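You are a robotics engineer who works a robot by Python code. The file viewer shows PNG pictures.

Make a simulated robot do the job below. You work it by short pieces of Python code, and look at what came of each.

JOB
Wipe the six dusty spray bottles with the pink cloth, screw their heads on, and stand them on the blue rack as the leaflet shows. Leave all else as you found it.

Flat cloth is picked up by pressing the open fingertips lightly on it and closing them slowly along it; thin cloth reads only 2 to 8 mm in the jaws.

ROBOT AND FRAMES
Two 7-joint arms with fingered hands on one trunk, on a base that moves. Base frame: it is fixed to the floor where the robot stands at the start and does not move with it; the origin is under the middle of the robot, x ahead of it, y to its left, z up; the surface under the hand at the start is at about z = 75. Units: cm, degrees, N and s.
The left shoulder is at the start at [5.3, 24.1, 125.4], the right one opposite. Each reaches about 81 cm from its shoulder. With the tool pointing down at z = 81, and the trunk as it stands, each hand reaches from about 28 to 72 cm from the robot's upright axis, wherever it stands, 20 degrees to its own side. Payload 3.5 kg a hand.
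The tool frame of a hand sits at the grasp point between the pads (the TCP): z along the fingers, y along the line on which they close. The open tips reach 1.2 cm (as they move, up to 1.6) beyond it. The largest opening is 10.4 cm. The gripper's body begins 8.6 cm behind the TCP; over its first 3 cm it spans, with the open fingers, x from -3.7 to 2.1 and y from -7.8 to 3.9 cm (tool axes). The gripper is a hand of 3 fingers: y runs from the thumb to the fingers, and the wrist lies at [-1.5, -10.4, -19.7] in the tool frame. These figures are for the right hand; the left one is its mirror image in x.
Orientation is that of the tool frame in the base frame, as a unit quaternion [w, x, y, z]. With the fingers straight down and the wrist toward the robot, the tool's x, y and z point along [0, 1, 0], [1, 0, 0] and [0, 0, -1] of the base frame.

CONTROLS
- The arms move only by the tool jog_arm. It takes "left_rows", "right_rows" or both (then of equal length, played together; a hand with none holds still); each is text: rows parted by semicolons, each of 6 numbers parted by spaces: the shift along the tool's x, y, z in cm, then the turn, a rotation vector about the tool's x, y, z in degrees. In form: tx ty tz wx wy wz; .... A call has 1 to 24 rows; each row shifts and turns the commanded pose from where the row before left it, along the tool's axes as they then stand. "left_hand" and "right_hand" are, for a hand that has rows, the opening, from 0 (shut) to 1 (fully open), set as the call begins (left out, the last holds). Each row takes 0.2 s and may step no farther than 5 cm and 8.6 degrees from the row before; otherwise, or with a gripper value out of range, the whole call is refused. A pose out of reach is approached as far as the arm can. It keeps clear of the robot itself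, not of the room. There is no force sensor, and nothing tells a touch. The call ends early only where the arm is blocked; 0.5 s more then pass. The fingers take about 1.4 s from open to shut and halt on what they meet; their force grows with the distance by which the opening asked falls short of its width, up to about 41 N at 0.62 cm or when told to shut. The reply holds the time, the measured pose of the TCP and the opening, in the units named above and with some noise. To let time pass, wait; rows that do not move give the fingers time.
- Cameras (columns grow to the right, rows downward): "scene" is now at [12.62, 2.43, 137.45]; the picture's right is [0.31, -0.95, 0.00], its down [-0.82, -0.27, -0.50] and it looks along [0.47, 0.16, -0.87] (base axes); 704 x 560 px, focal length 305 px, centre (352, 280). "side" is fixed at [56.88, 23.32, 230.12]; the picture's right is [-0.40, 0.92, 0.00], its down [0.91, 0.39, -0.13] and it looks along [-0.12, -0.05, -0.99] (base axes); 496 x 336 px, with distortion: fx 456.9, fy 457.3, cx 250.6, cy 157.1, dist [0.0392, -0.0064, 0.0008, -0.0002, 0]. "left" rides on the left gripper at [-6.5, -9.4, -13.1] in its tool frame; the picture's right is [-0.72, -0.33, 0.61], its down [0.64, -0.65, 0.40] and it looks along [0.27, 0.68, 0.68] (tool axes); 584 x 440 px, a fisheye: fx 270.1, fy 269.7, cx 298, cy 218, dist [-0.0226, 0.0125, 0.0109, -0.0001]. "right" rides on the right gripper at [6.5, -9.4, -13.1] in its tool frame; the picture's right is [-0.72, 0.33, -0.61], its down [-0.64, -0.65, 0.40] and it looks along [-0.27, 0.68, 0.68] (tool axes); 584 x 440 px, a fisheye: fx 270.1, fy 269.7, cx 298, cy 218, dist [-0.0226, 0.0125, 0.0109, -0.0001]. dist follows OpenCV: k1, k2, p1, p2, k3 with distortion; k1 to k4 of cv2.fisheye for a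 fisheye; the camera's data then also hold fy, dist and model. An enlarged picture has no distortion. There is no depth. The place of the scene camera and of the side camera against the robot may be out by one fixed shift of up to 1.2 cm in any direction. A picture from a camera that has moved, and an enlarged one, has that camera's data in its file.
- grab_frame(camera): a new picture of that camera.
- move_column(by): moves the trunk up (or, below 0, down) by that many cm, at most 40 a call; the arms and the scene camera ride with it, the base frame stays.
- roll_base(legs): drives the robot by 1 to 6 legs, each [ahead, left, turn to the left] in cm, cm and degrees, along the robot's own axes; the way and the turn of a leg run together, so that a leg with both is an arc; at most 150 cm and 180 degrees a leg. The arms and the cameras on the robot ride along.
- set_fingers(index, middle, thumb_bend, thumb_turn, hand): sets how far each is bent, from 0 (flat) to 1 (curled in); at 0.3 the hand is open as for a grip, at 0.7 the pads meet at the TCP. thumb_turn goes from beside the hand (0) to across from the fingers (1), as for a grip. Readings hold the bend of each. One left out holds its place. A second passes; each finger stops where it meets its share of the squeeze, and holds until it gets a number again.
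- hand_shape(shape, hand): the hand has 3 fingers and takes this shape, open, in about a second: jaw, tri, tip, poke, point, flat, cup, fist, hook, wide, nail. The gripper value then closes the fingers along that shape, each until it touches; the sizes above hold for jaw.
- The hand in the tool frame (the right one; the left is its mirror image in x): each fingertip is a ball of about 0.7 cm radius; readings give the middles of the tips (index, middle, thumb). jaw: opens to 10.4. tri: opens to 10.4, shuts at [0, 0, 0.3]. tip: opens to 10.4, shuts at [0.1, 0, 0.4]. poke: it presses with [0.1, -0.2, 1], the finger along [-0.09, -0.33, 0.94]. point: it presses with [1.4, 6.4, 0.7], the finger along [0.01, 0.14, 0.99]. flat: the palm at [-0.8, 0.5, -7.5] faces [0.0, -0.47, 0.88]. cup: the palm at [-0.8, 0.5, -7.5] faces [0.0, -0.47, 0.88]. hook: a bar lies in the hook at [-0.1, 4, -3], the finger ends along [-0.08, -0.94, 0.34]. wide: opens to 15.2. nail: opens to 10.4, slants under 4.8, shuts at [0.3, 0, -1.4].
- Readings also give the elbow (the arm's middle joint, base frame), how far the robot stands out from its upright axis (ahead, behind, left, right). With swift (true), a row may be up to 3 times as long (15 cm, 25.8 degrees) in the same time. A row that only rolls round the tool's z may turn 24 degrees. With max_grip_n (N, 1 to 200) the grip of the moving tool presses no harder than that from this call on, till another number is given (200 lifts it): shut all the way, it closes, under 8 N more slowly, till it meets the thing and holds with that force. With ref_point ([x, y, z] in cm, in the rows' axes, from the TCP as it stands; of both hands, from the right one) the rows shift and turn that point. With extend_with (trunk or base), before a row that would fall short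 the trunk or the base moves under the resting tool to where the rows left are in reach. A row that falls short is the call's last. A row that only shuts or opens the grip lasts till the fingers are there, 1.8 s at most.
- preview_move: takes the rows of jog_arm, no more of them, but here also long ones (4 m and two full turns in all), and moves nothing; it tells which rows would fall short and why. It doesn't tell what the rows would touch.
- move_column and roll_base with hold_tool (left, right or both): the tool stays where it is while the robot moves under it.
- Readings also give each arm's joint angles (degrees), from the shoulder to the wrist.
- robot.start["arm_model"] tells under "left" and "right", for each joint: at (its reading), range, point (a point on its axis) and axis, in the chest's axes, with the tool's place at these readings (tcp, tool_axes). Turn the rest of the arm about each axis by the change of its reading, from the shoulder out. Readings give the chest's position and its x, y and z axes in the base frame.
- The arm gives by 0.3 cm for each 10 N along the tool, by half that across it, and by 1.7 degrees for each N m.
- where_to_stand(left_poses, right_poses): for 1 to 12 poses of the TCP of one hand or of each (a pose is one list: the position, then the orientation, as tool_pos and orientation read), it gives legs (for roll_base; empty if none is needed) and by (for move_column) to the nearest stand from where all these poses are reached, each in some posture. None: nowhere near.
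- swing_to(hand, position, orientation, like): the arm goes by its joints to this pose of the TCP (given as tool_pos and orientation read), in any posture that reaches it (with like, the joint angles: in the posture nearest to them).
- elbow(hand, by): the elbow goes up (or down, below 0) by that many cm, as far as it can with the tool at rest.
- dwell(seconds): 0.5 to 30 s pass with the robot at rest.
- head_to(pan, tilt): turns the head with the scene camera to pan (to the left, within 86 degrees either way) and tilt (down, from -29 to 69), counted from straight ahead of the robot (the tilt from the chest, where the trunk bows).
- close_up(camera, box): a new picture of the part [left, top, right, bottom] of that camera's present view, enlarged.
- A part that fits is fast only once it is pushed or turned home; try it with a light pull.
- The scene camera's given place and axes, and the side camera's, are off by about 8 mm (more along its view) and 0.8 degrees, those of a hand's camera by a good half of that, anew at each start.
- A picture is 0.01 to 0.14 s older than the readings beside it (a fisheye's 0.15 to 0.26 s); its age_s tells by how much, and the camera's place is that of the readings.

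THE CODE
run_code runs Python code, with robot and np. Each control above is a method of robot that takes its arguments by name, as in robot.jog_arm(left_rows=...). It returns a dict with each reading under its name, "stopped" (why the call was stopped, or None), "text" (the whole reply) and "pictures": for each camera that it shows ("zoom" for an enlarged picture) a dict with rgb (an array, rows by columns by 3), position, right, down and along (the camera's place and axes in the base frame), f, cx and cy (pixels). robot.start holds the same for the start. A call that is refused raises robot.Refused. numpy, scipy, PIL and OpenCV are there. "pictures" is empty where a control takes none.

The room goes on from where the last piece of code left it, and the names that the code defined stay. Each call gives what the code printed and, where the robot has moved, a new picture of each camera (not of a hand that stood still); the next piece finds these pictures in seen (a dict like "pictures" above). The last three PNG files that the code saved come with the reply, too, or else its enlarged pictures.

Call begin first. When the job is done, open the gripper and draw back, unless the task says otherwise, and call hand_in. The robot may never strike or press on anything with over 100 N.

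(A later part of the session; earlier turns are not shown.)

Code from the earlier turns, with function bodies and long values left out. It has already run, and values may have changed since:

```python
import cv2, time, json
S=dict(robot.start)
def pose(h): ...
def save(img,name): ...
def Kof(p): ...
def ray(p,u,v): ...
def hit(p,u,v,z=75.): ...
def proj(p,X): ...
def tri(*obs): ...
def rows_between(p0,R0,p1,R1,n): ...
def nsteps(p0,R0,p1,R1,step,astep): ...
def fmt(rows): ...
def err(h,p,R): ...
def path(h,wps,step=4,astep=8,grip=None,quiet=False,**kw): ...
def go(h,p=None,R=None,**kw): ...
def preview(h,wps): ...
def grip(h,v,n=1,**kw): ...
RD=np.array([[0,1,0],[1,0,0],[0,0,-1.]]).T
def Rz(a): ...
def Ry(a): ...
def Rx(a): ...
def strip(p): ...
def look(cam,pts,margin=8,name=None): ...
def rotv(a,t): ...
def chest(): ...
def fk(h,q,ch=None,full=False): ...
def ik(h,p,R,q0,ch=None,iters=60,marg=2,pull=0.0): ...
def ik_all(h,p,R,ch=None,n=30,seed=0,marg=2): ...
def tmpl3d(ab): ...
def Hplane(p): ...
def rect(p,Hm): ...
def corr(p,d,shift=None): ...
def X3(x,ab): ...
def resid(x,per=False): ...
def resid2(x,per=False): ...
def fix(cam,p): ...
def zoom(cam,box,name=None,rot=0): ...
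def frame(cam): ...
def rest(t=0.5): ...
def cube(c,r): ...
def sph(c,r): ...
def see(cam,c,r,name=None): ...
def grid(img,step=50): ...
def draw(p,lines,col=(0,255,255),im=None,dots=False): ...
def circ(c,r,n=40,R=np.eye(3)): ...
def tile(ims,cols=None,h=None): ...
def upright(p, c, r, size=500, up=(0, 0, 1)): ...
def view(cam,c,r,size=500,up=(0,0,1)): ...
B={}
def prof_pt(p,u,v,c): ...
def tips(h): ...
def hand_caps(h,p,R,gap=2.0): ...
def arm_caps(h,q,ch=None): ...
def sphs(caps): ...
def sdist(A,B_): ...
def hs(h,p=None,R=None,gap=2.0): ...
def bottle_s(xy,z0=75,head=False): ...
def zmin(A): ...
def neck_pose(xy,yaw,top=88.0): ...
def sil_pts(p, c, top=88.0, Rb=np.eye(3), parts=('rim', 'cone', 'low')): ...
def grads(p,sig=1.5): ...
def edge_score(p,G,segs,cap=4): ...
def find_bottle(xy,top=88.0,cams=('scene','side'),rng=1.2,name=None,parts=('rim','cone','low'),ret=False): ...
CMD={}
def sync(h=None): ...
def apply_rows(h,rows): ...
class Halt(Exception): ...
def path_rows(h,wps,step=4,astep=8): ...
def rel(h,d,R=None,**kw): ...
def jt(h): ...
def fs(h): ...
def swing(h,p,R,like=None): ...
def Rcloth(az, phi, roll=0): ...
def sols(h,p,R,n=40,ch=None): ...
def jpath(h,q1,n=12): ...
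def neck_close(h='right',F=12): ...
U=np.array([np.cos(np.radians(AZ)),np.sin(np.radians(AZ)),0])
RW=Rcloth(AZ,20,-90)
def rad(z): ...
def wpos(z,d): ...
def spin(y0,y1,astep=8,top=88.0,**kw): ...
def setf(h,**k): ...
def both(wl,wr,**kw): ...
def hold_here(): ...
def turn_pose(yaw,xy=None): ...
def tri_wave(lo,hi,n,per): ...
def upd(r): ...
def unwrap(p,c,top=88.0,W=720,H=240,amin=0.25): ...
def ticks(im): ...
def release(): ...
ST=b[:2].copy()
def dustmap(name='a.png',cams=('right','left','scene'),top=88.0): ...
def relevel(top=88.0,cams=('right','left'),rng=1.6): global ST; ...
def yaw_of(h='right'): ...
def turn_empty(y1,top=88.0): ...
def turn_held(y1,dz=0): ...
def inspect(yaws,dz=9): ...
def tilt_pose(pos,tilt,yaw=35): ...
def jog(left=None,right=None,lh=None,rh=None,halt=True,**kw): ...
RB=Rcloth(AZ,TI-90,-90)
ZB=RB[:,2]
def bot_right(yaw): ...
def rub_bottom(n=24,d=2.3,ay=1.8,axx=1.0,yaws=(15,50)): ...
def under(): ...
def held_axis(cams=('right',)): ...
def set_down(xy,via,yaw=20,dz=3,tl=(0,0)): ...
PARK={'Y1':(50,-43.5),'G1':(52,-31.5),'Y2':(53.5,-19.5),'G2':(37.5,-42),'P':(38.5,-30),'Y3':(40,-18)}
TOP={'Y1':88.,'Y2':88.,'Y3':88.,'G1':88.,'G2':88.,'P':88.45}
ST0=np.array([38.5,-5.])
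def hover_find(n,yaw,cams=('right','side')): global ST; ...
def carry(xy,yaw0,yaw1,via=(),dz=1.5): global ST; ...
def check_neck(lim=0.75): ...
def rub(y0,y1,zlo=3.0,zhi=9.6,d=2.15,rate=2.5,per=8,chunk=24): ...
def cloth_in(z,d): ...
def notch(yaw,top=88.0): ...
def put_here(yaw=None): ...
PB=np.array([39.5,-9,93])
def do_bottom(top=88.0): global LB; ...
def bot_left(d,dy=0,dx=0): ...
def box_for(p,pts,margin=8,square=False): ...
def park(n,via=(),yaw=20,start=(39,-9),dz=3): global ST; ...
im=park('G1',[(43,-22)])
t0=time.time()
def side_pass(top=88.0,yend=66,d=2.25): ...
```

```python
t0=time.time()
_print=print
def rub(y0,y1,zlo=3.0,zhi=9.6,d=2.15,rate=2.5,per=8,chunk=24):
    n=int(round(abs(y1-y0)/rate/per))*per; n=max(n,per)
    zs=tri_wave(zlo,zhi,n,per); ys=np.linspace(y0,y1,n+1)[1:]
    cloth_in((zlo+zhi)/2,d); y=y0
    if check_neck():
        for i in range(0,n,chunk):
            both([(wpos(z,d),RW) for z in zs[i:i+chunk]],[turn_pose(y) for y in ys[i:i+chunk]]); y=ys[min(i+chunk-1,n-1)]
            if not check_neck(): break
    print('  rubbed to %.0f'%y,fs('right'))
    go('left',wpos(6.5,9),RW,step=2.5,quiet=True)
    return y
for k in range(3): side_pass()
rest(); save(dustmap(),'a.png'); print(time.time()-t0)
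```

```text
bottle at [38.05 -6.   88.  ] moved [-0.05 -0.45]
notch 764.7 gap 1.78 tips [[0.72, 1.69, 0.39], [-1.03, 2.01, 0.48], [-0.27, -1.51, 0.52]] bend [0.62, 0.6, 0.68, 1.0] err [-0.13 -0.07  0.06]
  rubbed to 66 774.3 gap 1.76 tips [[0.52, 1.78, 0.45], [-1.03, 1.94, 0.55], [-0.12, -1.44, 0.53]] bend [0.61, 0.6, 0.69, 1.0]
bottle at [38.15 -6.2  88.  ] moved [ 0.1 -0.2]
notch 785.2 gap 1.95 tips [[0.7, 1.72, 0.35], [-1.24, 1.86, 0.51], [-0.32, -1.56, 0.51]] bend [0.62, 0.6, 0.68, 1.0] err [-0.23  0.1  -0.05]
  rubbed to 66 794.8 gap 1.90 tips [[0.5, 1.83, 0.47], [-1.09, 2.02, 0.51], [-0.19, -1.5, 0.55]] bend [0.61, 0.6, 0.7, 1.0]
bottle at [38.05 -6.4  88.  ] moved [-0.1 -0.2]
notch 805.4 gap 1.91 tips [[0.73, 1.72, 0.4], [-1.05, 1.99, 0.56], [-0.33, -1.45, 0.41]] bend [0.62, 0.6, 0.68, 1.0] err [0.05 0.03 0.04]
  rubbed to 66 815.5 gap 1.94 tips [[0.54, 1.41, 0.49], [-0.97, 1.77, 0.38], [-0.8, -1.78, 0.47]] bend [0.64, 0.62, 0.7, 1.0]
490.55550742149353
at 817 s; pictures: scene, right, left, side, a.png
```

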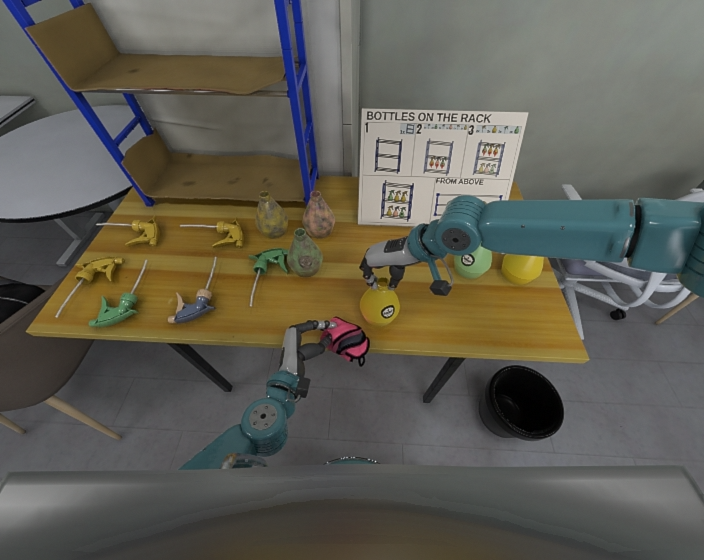

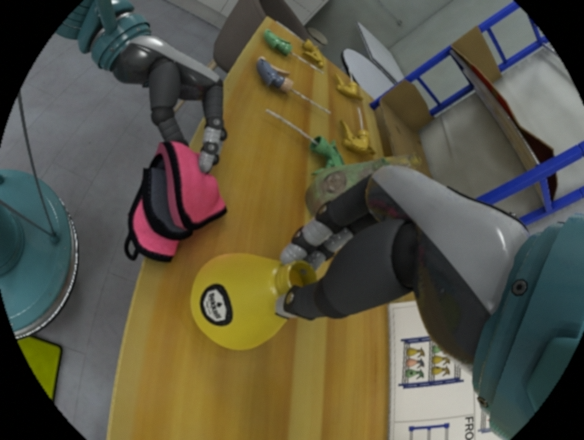

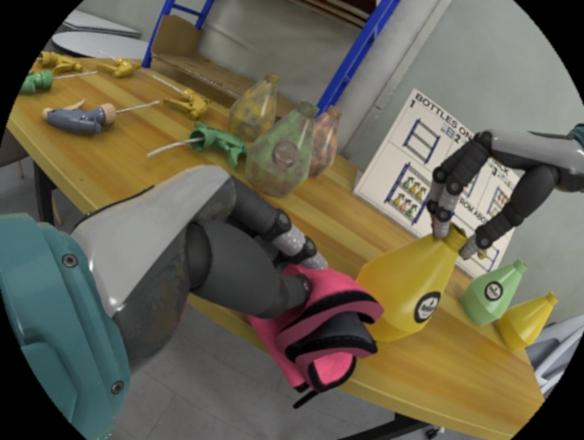

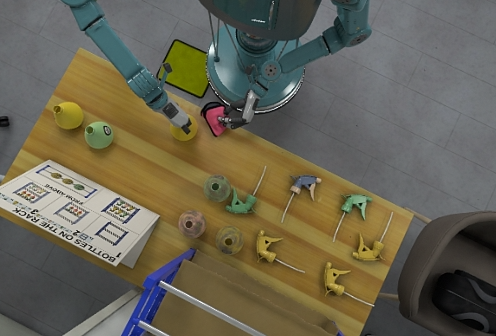

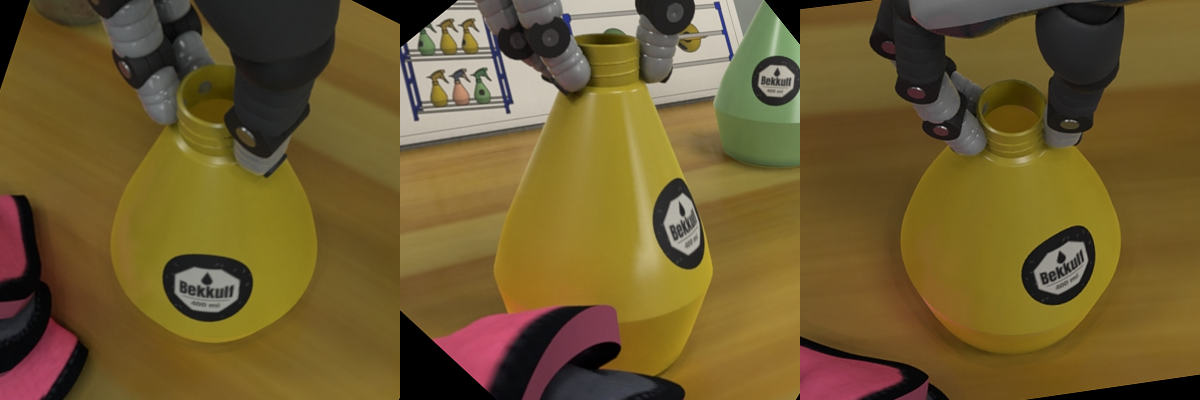

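```python
t0=time.time()
def inspect_all(top=88.0):
    relevel(top,rng=1.4); turn_empty(135,top); notch(135,top)
    go('left',np.r_[ST0,79]-U*16,RW,step=2.5,quiet=True); ims=[]
    for y in(135,45,-25):
        turn_held(y,9); rest(); ims.append(view('left',[*ST,90.5],8,370)['rgb'])
        if not check_neck(): break
    put_here(); relevel(top); turn_empty(120,top); notch(120,top); turn_held(22,9); rest(); ims.append(view('left',[*ST,90.5],8,370)['rgb'])
    return tile(ims)
im=inspect_all(); save(im,'a.png')
rel('right',[0,0,-4.5],step=3,quiet=True)
im=do_bottom(); save(im,'b.png'); print(time.time()-t0)
```

```text
bottle at [38.1 -6.8 88. ] moved [ 0.05 -0.4 ]
notch 826.4 gap 1.93 tips [[0.62, 1.9, 0.41], [-0.95, 1.89, 0.42], [-0.2, -1.56, 0.53]] bend [0.62, 0.6, 0.69, 1.0] err [-0.09  0.03  0.  ]
bottle at [37.8  -6.65 88.  ] moved [-0.3   0.15]
notch 849.6 gap 1.91 tips [[0.68, 1.65, 0.47], [-1.08, 1.89, 0.5], [-0.35, -1.49, 0.5]] bend [0.62, 0.6, 0.68, 1.0] err [-0.16  0.15  0.07]
864.5 gap 1.76 tips [[0.73, 1.67, 0.38], [-1.04, 2.03, 0.46], [-0.28, -1.42, 0.45]] bend [0.63, 0.59, 0.69, 1.0]
867.6 gap 1.76 tips [[0.76, 1.57, 0.35], [-1.03, 2.07, 0.5], [-0.28, -1.42, 0.45]] bend [0.63, 0.59, 0.69, 1.0]
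330.30695509910583
at 870 s; pictures: scene, right, left, side, a.png, b.png
```

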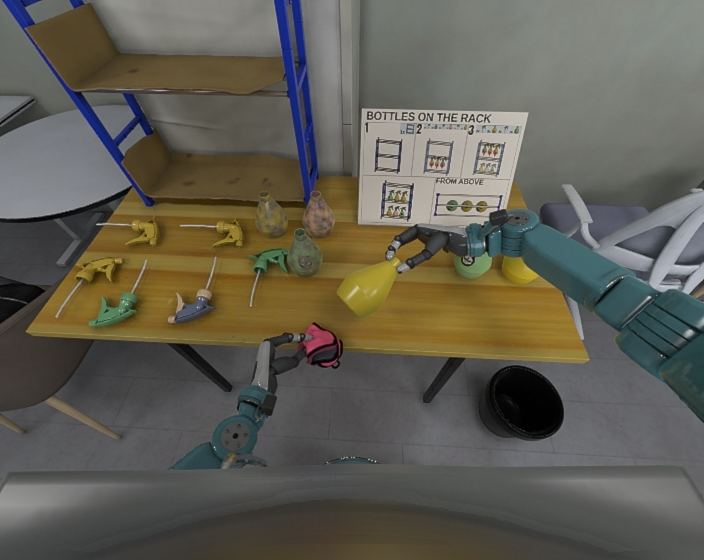

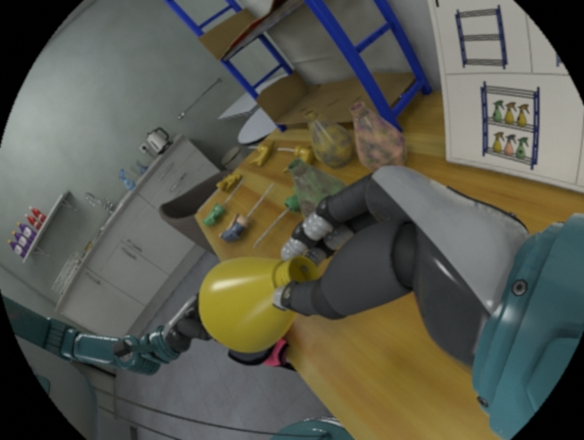

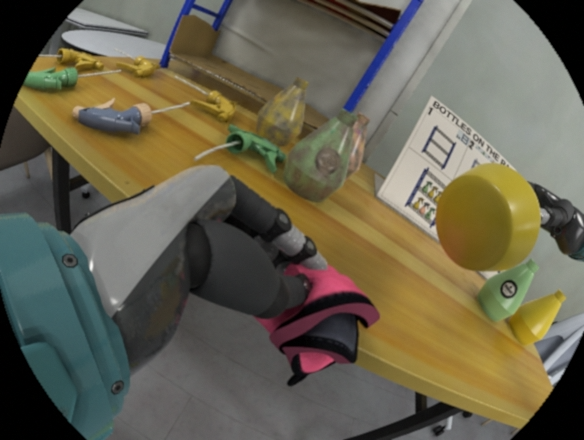

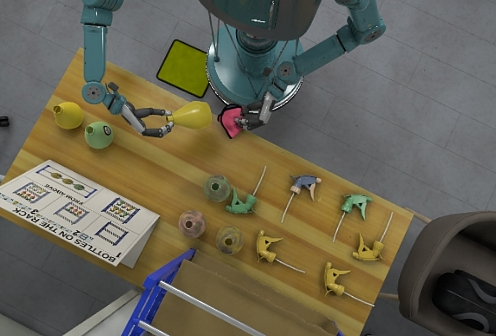

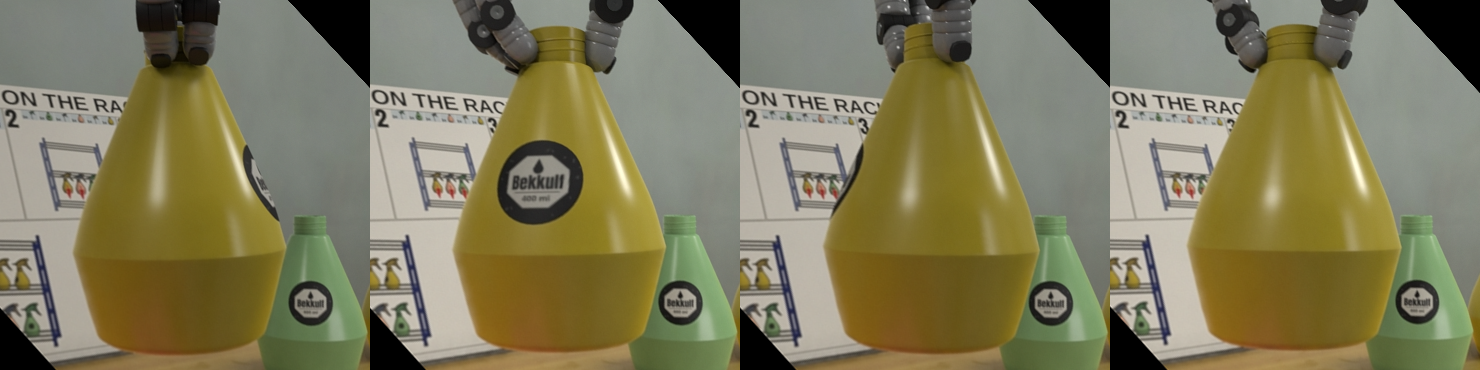

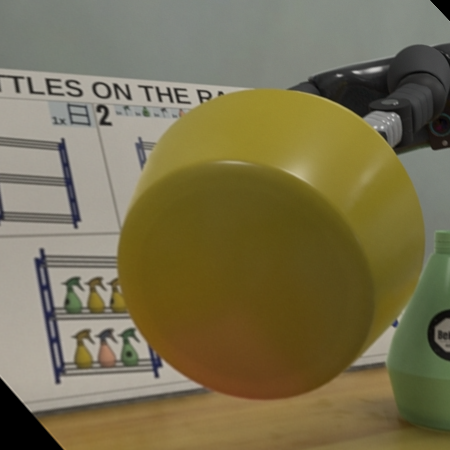

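```python
t0=time.time()
im=park('Y2',[(45,-13)]); save(im,'a.png')
STAGE={'G2':ST0,'P':np.array([53,-6.]),'Y3':np.array([50.5,5.5])}
cp,cR=chest()
for bx,by,dz in[(3,14,0),(3,14,-8),(3,20,0)]:
    ch=(cp+[bx+10,by,dz],cR); out=[]
    for n in('G2','P','Y3'):
        for xy in(B[n],STAGE[n]):
            p_,R_=neck_pose(xy,25); q,e=ik('right',p_,R_,jt('right'),ch); out.append((round(e,1),int(q[1]),int(q[3])))
    print(bx,by,dz,out)
print(preview('left',[([27,22,90],RW)])); print(time.time()-t0)
```

```text
tilt in hand [0. 5.]
Y2 parked [ 53.6  -20.05  88.  ]
3 14 0 [(np.float64(0.0), 24, 96), (np.float64(0.0), 64, 134), (np.float64(0.0), 13, 57), (np.float64(0.0), 52, 104), (np.float64(0.4), -21, 9), (np.float64(0.0), 36, 107)]
3 14 -8 [(np.float64(0.0), 26, 104), (np.float64(0.6), 68, 142), (np.float64(0.0), 17, 67), (np.float64(0.0), 55, 112), (np.float64(0.0), -9, 37), (np.float64(0.0), 38, 114)]
3 20 0 [(np.float64(0.0), 34, 101), (np.float64(0.0), 75, 132), (np.float64(0.0), 22, 62), (np.float64(0.0), 59, 102), (np.float64(0.0), -1, 40), (np.float64(0.0), 46, 109)]
every row is in reach
left fingertips at the last pose, as now bent (base frame): [[27.6, 21.6, 90.8], [27.7, 22.4, 88.8], [26.5, 21.4, 89.7]]
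79.08548164367676
at 881 s; pictures: scene, right, side, a.png
```

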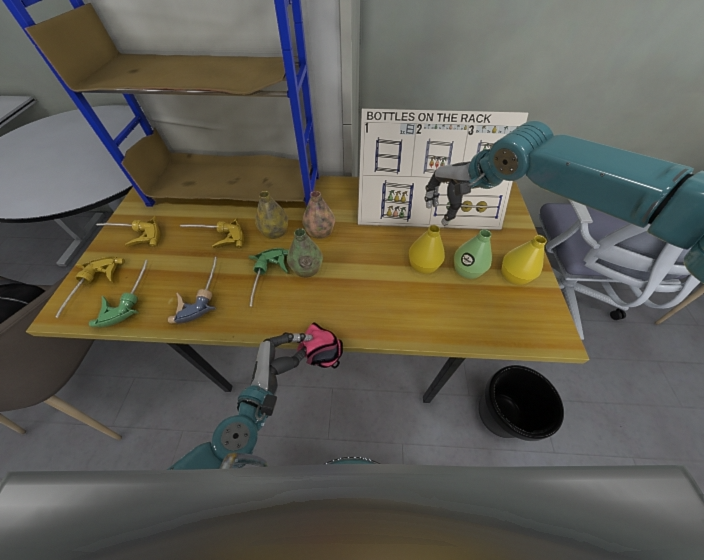

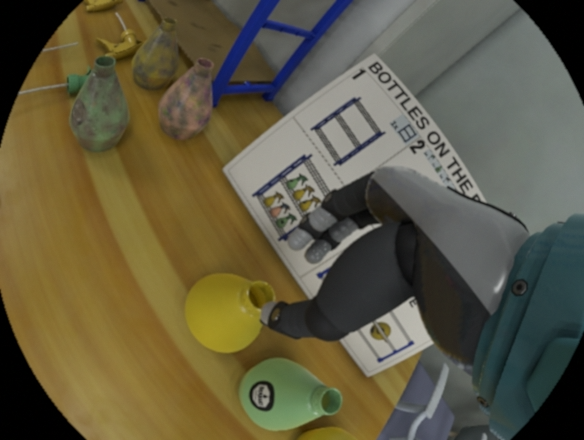

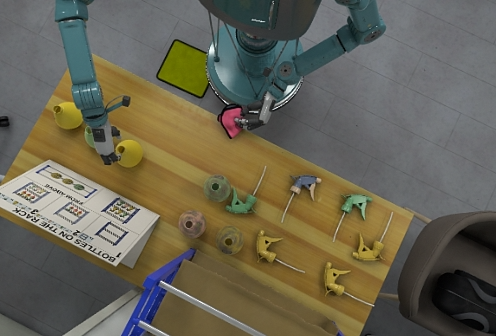

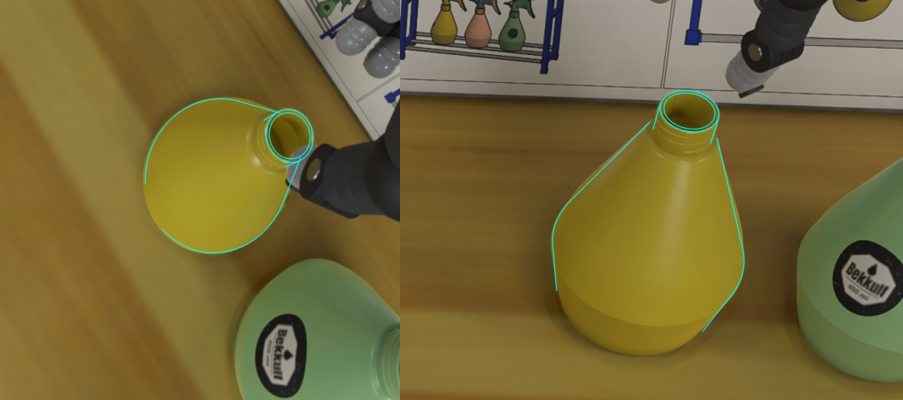

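```python
t0=time.time()
STAGE={'G2':ST0,'P':np.array([53.5,-8.]),'Y3':np.array([50,3.5])}
def base_to(x,y,hd=0.0,**kw):
    bx,by,bh=S['robot x, y, heading']; d=Rz(-bh)[:2,:2]@np.array([x-bx,y-by])
    r=upd(robot.roll_base(legs=[[float(d[0]),float(d[1]),float(hd-bh)]],**kw)); rest(); sync(); print('base',S['robot x, y, heading'],r['stopped'])
    return r
go('left',[27,22,90],RW,step=3,quiet=True); go('right',[38,-12,98],Rz(25)@RD,quiet=True)
base_to(3,20)
def shift_bottle(n,xy,via=(),yaw=25,yaw1=None):
    hover_find(n,yaw); notch(yaw,TOP[n]); carry(xy,yaw,yaw if yaw1 is None else yaw1,via=via,dz=1.0)
    release(); rel('right',[0,0,6.5],step=3.3,quiet=True); rest()
    B[n],ims=find_bottle(xy,TOP[n],cams=('right','side'),ret=True); print(n,'now',B[n]); return tile(ims,h=350)
im=shift_bottle('G2',ST0,via=[(49,7)],yaw=25,yaw1=45); save(im,'a.png'); print(time.time()-t0)
```

```text
base [2.94, 20.24, -0.0] None
G2 found [52.56 11.66 88.  ] shift [-0.2  0. ]
notch 896.6 gap 1.90 tips [[0.56, 1.78, 0.39], [-1.15, 2.0, 0.54], [-0.22, -1.48, 0.48]] bend [0.62, 0.6, 0.7, 1.0] err [ 0.06 -0.03 -0.06]
G2 now [38.4 -5.  88. ]
178.41473150253296
at 905 s; pictures: scene, right, left, side, f.png, a.png
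```

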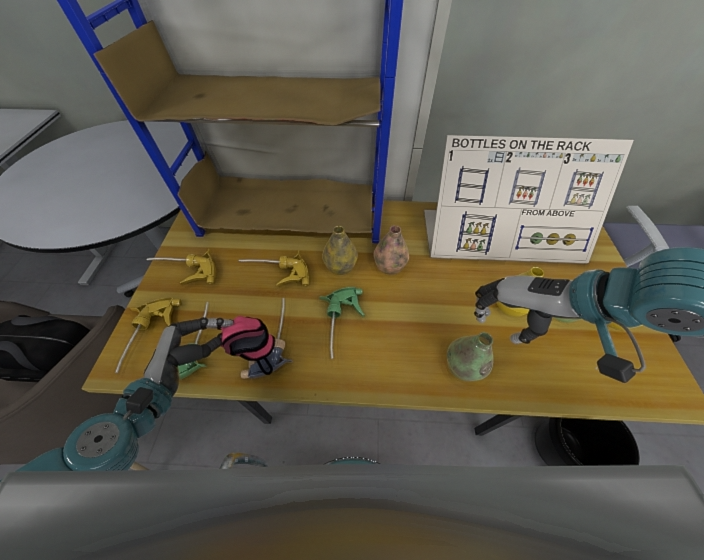

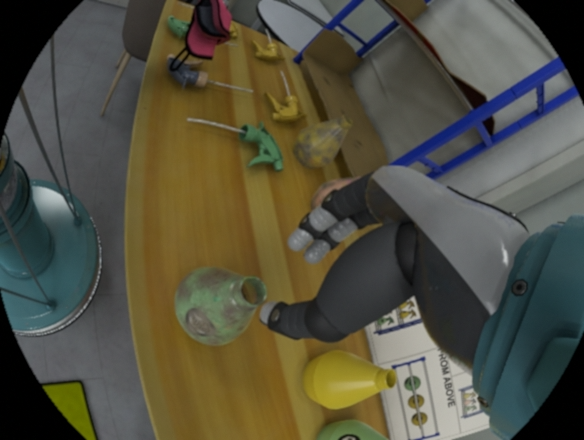

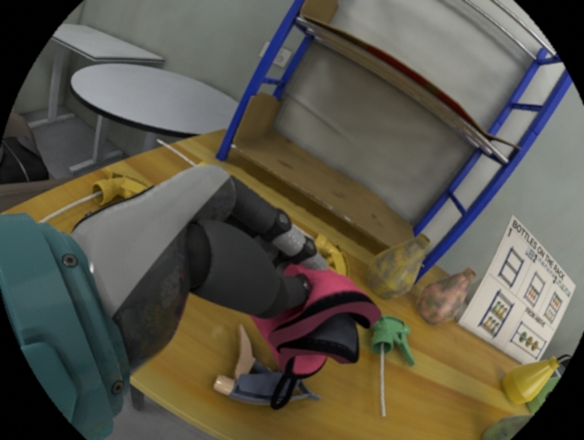

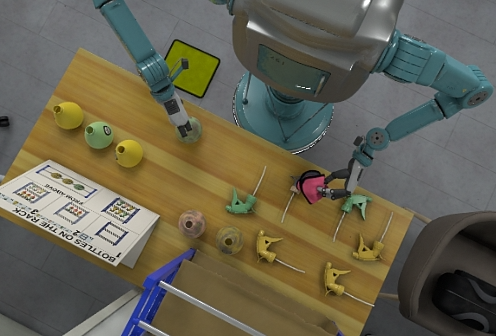

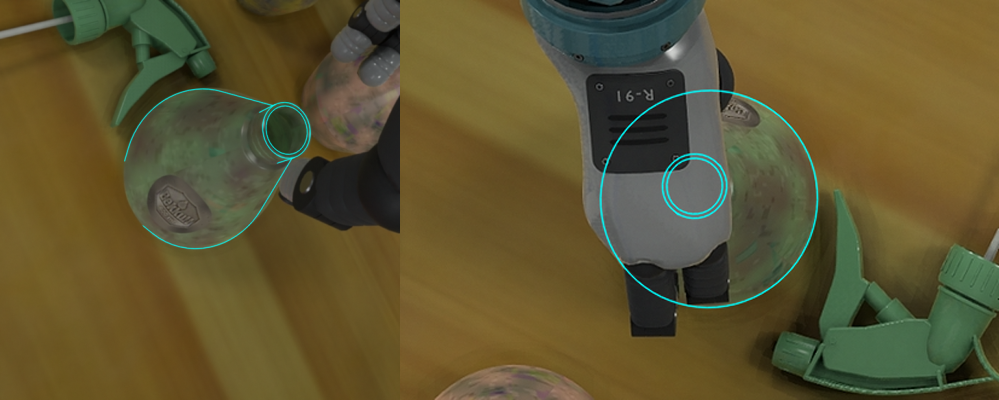

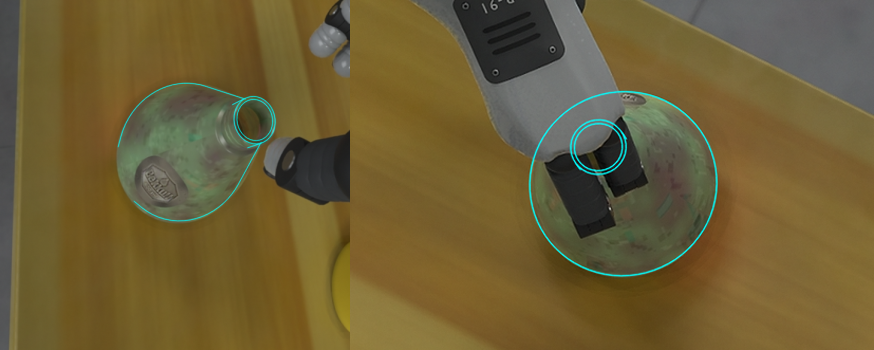

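```python
ims=[]
for c in('scene','left','right','side'):
    v=view(c,[66,8.8,82],8.5,500,up=(0,0,1) if c!='side' else (1,0,0)); ims.append(grid(draw(v,sil_pts(v,[66,8.8,88.45],88.45)))); globals()['vp_'+c]=v
save(tile(ims,2),'a.png')
RK1=zoom('scene',[60,0,420,280]); RK2=look('left',cube([83,37,105],[9,27,33]),0)
save(grid(RK1['rgb']),'b.png')
```

```text
at 905 s; pictures: a.png, b.png
```

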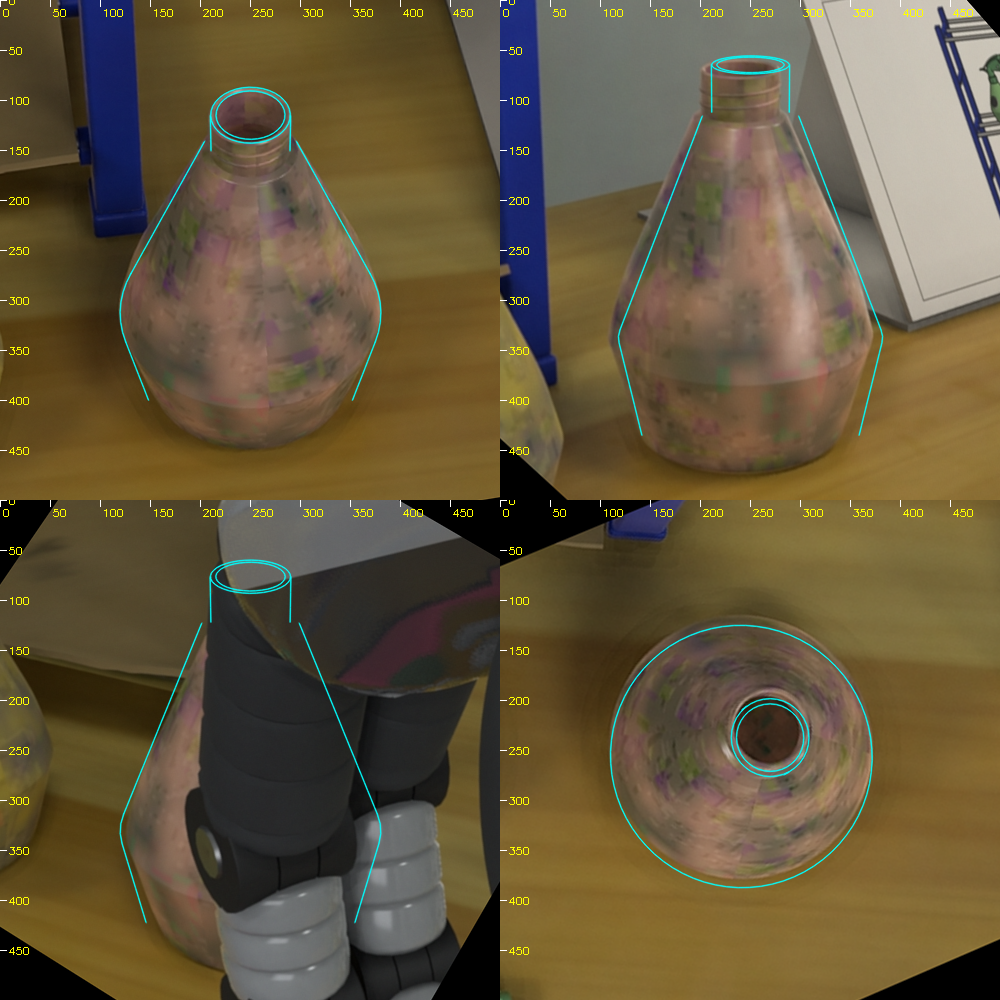

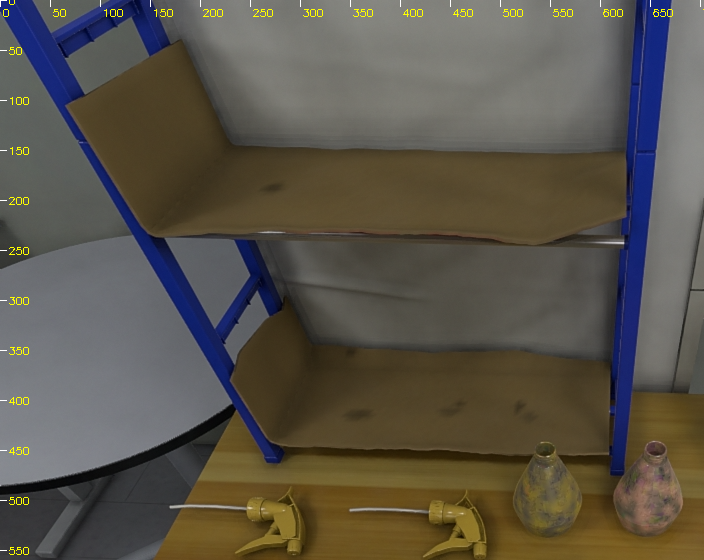

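```python
t0=time.time()
from scipy.optimize import minimize
def fit_top(xy,top,cams):
    ps=[see(c,[*xy[:2],82],8.5) for c in cams]; x=np.array([*xy[:2],top])
    for sig in(4,2):
        Gs=[grads(p,sig) for p in ps]
        f=lambda x:-sum(edge_score(p,G,sil_pts(p,x,x[2])) for p,G in zip(ps,Gs))
        x=minimize(f,x,method='Nelder-Mead',options=dict(initial_simplex=np.vstack([x,x+0.2*np.eye(3)]),xatol=0.01,fatol=0.05)).x
    return x
x=fit_top([66.25,8.85],88.3,('scene','left','side')); print(x); B['P']=x; TOP['P']=float(np.clip(x[2],88.1,88.5))
print(fit_top(B['Y3'],88,('scene','left','side')))
im1=shift_bottle('P',STAGE['P'],via=[(58,4)],yaw=25,yaw1=35)
im2=shift_bottle('Y3',STAGE['Y3'],via=[(63,13)],yaw=25,yaw1=35)
save(np.vstack([im1,im2]),'a.png'); print(time.time()-t0)
```

```text
[66.39  8.76 88.16]
[66.39 22.12 88.29]
P found [66.29  8.86 88.16] shift [-0.1  0.1]
notch 912.4 gap 1.91 tips [[0.69, 1.74, 0.42], [-1.24, 1.96, 0.5], [-0.17, -1.45, 0.47]] bend [0.62, 0.61, 0.7, 1.0] err [-0.06 -0.08 -0.02]
P now [53.3  -7.95 88.16]
Y3 found [66.28 21.95 88.  ] shift [-0.25 -0.15]
notch 932.4 gap 1.98 tips [[0.58, 1.79, 0.51], [-0.98, 1.9, 0.46], [-0.28, -1.5, 0.37]] bend [0.61, 0.6, 0.68, 1.0] err [ 0.   -0.12 -0.11]
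Y3 now [49.7   3.35 88.  ]
289.1986451148987
at 940 s; pictures: scene, right, side, f.png, a.png
```

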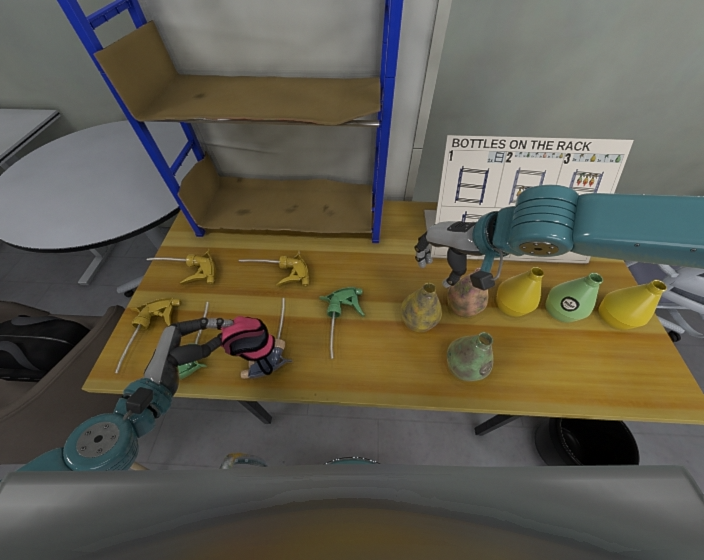

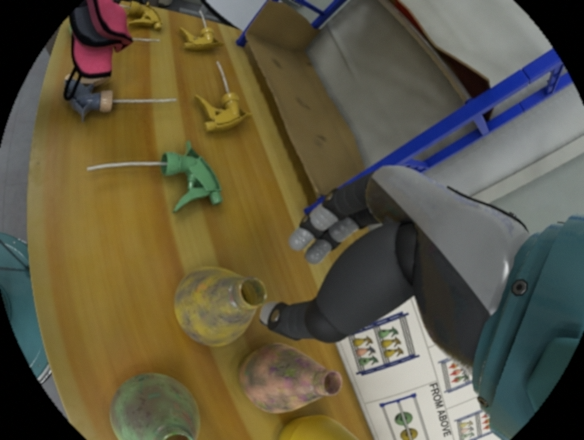

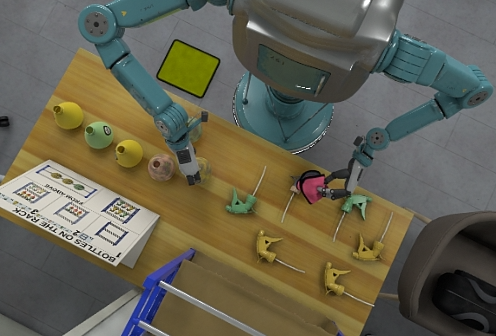

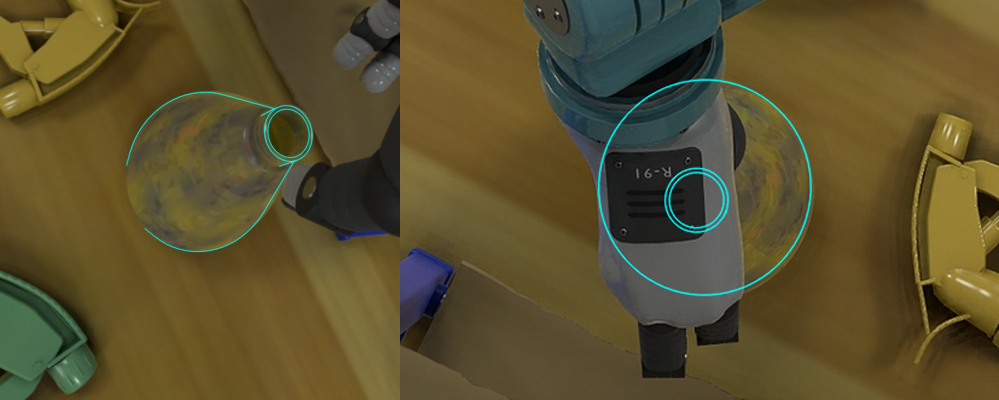

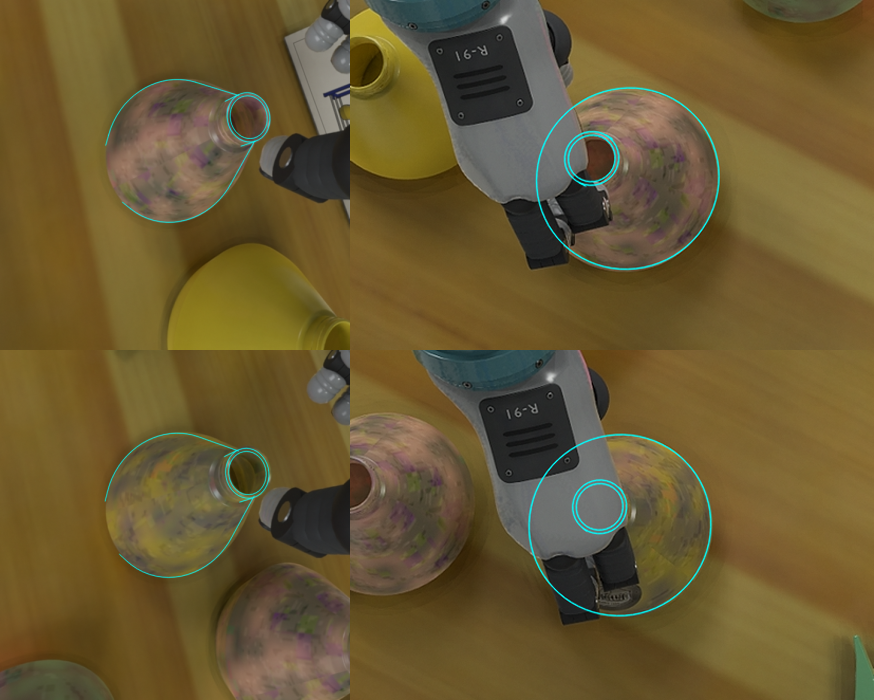

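```python
t0=time.time()
rel('right',[0,0,2],quiet=True); base_to(-10,0.3)
go('left',np.r_[ST0,81.5]-U*13.5,RW,step=3); print(jt('left'))
hover_find('G2',110)
def side_pass(top=88.0,yend=66,d=2.25,first=False):
    if not first: relevel(top,rng=1.4)
    turn_empty(138,top); notch(138,top)
    y=rub(138,yend,zlo=2.8,zhi=9.4,d=d,rate=(138-yend)/32,chunk=8)
    if y>yend+1: raise Halt('grip at %.0f'%y)
side_pass(first=True); side_pass(); rest(); save(dustmap(),'a.png'); print(time.time()-t0)
```

```text
base [-9.78, -0.98, -0.4] None
left at [30.82  6.07 81.34] err [ 0.06  0.01 -0.16] ang 0.4 gap 0.0
[ -6.3  21.5 -40.5  96.8 101.6  24.7  -8.1]
G2 found [38.5  -4.95 88.  ] shift [0.1  0.05]
notch 955.7 gap 2.00 tips [[0.71, 1.77, 0.48], [-1.1, 1.92, 0.47], [-0.19, -1.63, 0.45]] bend [0.61, 0.61, 0.68, 1.0] err [ 0.03 -0.04  0.03]
  rubbed to 66 965.7 gap 2.08 tips [[0.64, 1.8, 0.44], [-1.07, 1.85, 0.45], [-0.29, -1.7, 0.55]] bend [0.62, 0.61, 0.69, 1.0]
bottle at [38.35 -4.95 88.  ] moved [-0.15  0.  ]
notch 976.0 gap 1.91 tips [[0.71, 1.71, 0.53], [-1.13, 1.93, 0.37], [-0.16, -1.54, 0.39]] bend [0.61, 0.61, 0.68, 1.0] err [-0.06  0.03  0.07]
  rubbed to 66 985.5 gap 1.91 tips [[0.64, 1.8, 0.34], [-0.98, 1.91, 0.56], [-0.24, -1.59, 0.47]] bend [0.62, 0.61, 0.7, 1.0]
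414.6446623802185
at 988 s; pictures: scene, right, left, side, f.png, a.png
```

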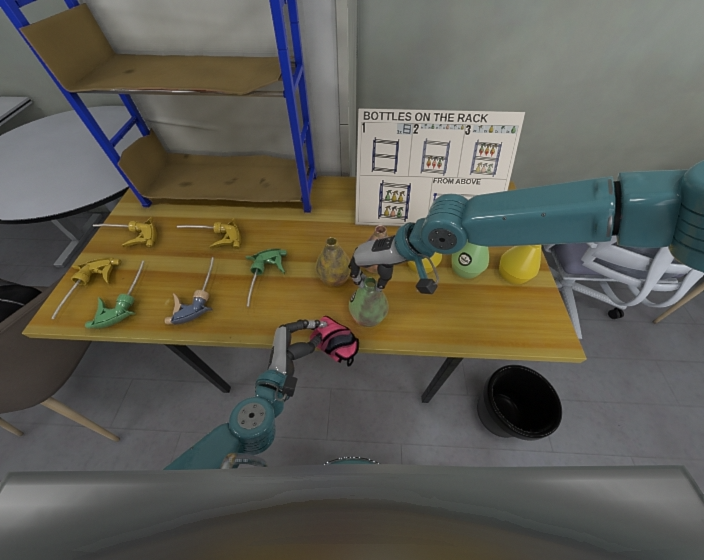

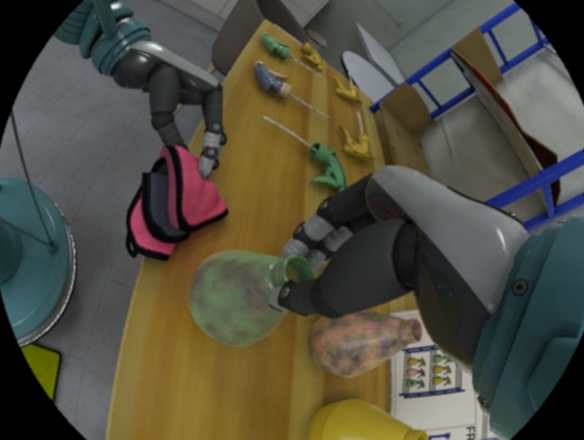

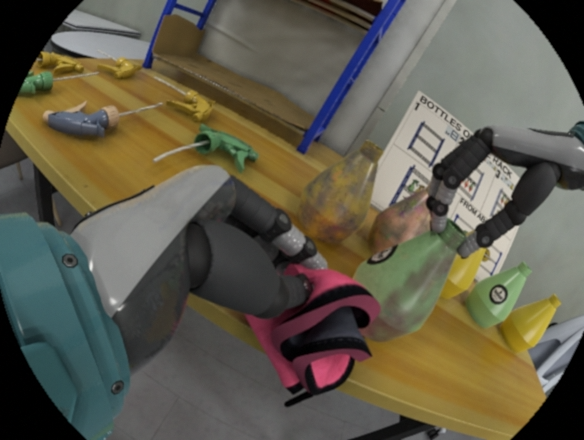

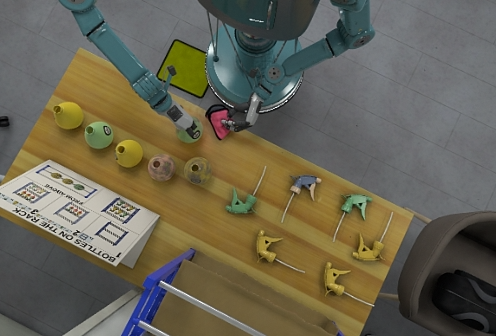

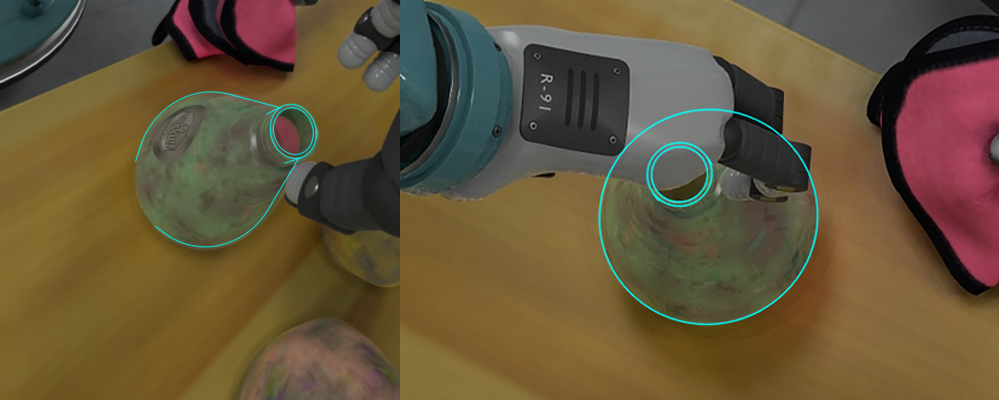

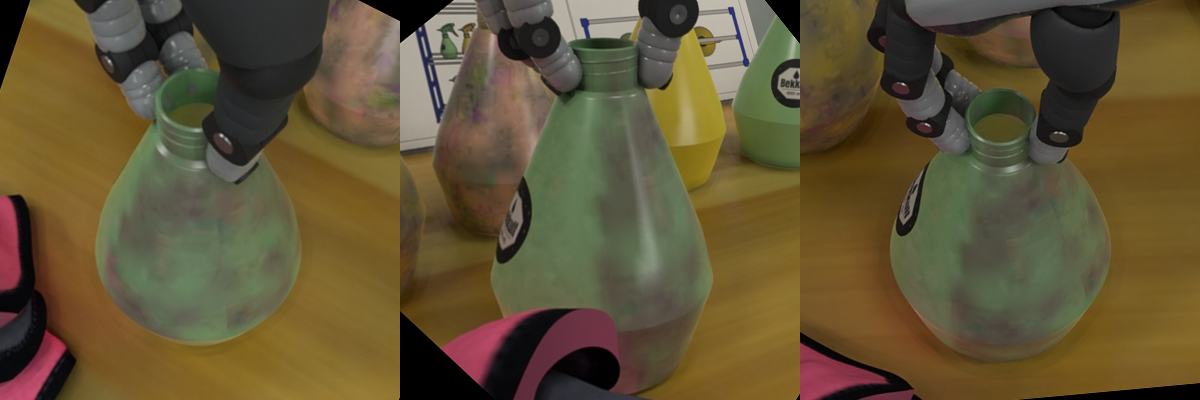

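```python
t0=time.time()
for k in range(3): side_pass()
im=inspect_all(); save(im,'a.png'); print(time.time()-t0)
```

```text
bottle at [38.1 -4.9 88. ] moved [-0.25  0.05]
notch 997.0 gap 2.01 tips [[0.52, 1.83, 0.48], [-1.09, 1.8, 0.55], [-0.36, -1.56, 0.46]] bend [0.61, 0.61, 0.68, 1.0] err [-0.21  0.08  0.04]
  rubbed to 66 1006.8 gap 2.00 tips [[0.46, 1.68, 0.51], [-1.09, 1.8, 0.55], [-0.41, -1.73, 0.46]] bend [0.61, 0.61, 0.69, 1.0]
bottle at [38.2 -5.2 88. ] moved [ 0.1 -0.3]
notch 1017.0 gap 1.77 tips [[0.71, 1.6, 0.38], [-1.2, 2.05, 0.57], [-0.3, -1.49, 0.41]] bend [0.63, 0.59, 0.69, 1.0] err [ 0.08 -0.06 -0.01]
  rubbed to 66 1027.5 gap 1.67 tips [[0.78, 1.48, 0.46], [-1.2, 2.05, 0.57], [-0.52, -1.45, 0.49]] bend [0.64, 0.59, 0.69, 1.0]
bottle at [38.7  -5.75 88.  ] moved [ 0.5  -0.55]
notch 1037.9 gap 1.77 tips [[0.62, 1.71, 0.37], [-1.11, 2.07, 0.35], [-0.29, -1.45, 0.41]] bend [0.62, 0.6, 0.69, 1.0] err [-0.01 -0.01  0.05]
  rubbed to 66 1047.6 gap 1.71 tips [[0.57, 1.64, 0.53], [-1.09, 1.88, 0.4], [-0.24, -1.57, 0.6]] bend [0.62, 0.61, 0.7, 1.0]
bottle at [38.8  -6.05 88.  ] moved [ 0.1 -0.3]
notch 1061.5 gap 1.95 tips [[0.64, 1.78, 0.46], [-1.05, 2.04, 0.51], [-0.29, -1.53, 0.47]] bend [0.61, 0.6, 0.68, 1.0] err [ 0.07 -0.12  0.06]
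bottle at [38.85 -6.05 88.  ] moved [0.05 0.  ]
notch 1090.9 gap 1.95 tips [[0.6, 1.88, 0.52], [-1.02, 1.96, 0.36], [-0.27, -1.47, 0.43]] bend [0.6, 0.6, 0.68, 1.0] err [ 0.03 -0.    0.12]
789.5145890712738
at 1096 s; pictures: scene, right, left, side, a.png
```

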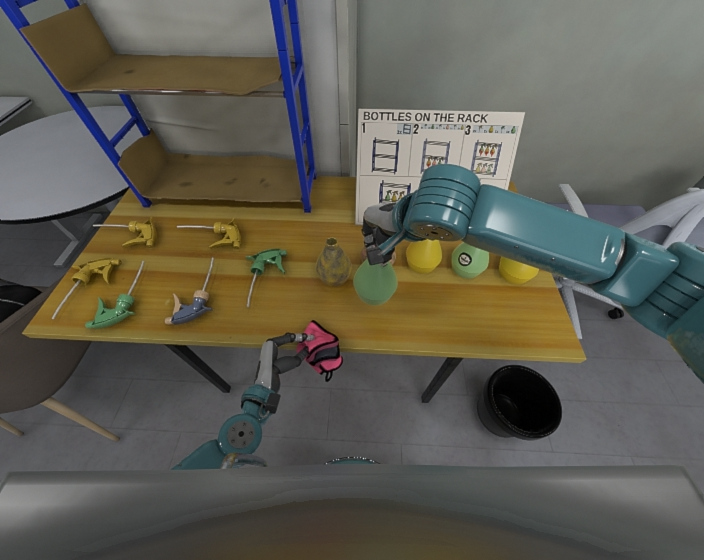

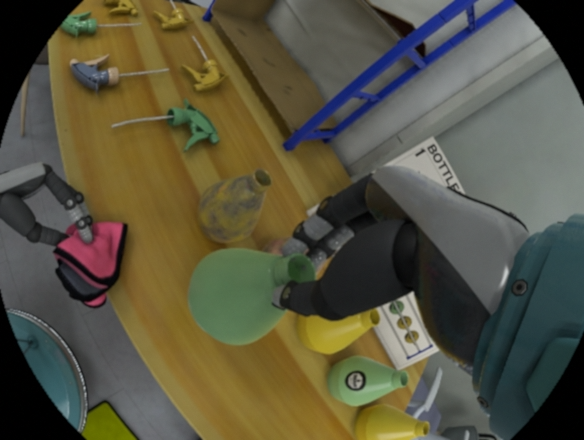

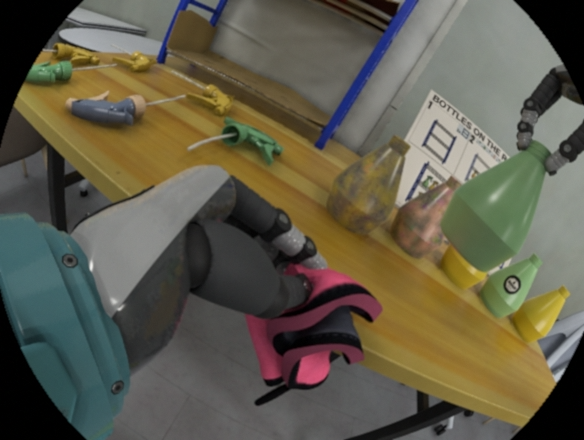

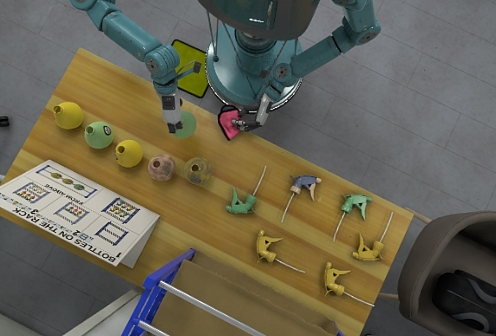

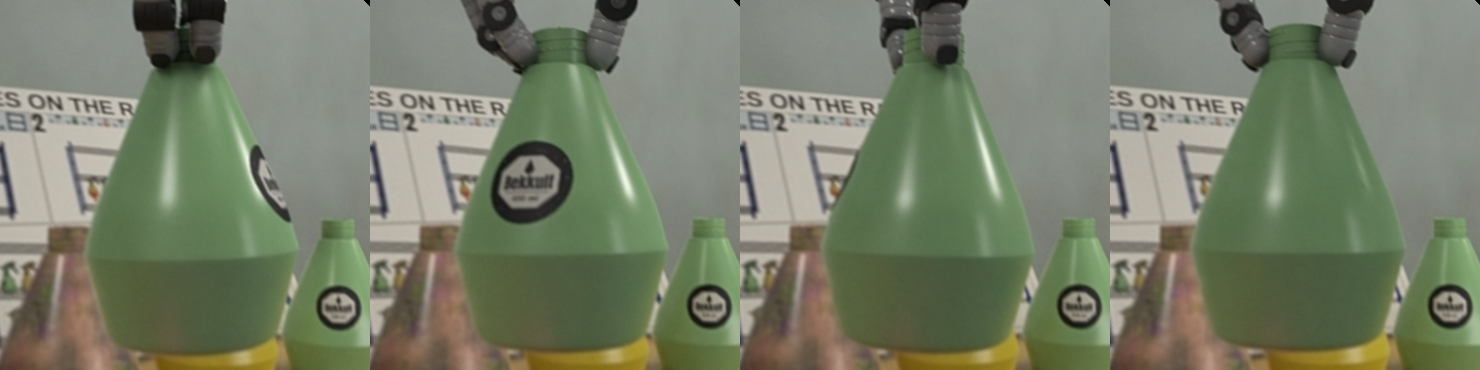

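```python
t0=time.time()
rel('right',[0,0,-4.5],step=3,quiet=True)
im=do_bottom(); save(im,'a.png'); print(time.time()-t0)
```

```text
1106.0 gap 1.95 tips [[0.63, 1.82, 0.35], [-1.12, 1.93, 0.41], [-0.07, -1.66, 0.49]] bend [0.61, 0.61, 0.7, 1.0]
1108.9 gap 1.95 tips [[0.63, 1.82, 0.35], [-1.12, 1.93, 0.41], [-0.07, -1.66, 0.49]] bend [0.62, 0.61, 0.7, 1.0]
99.04754400253296
at 1112 s; pictures: scene, right, left, side, a.png
```

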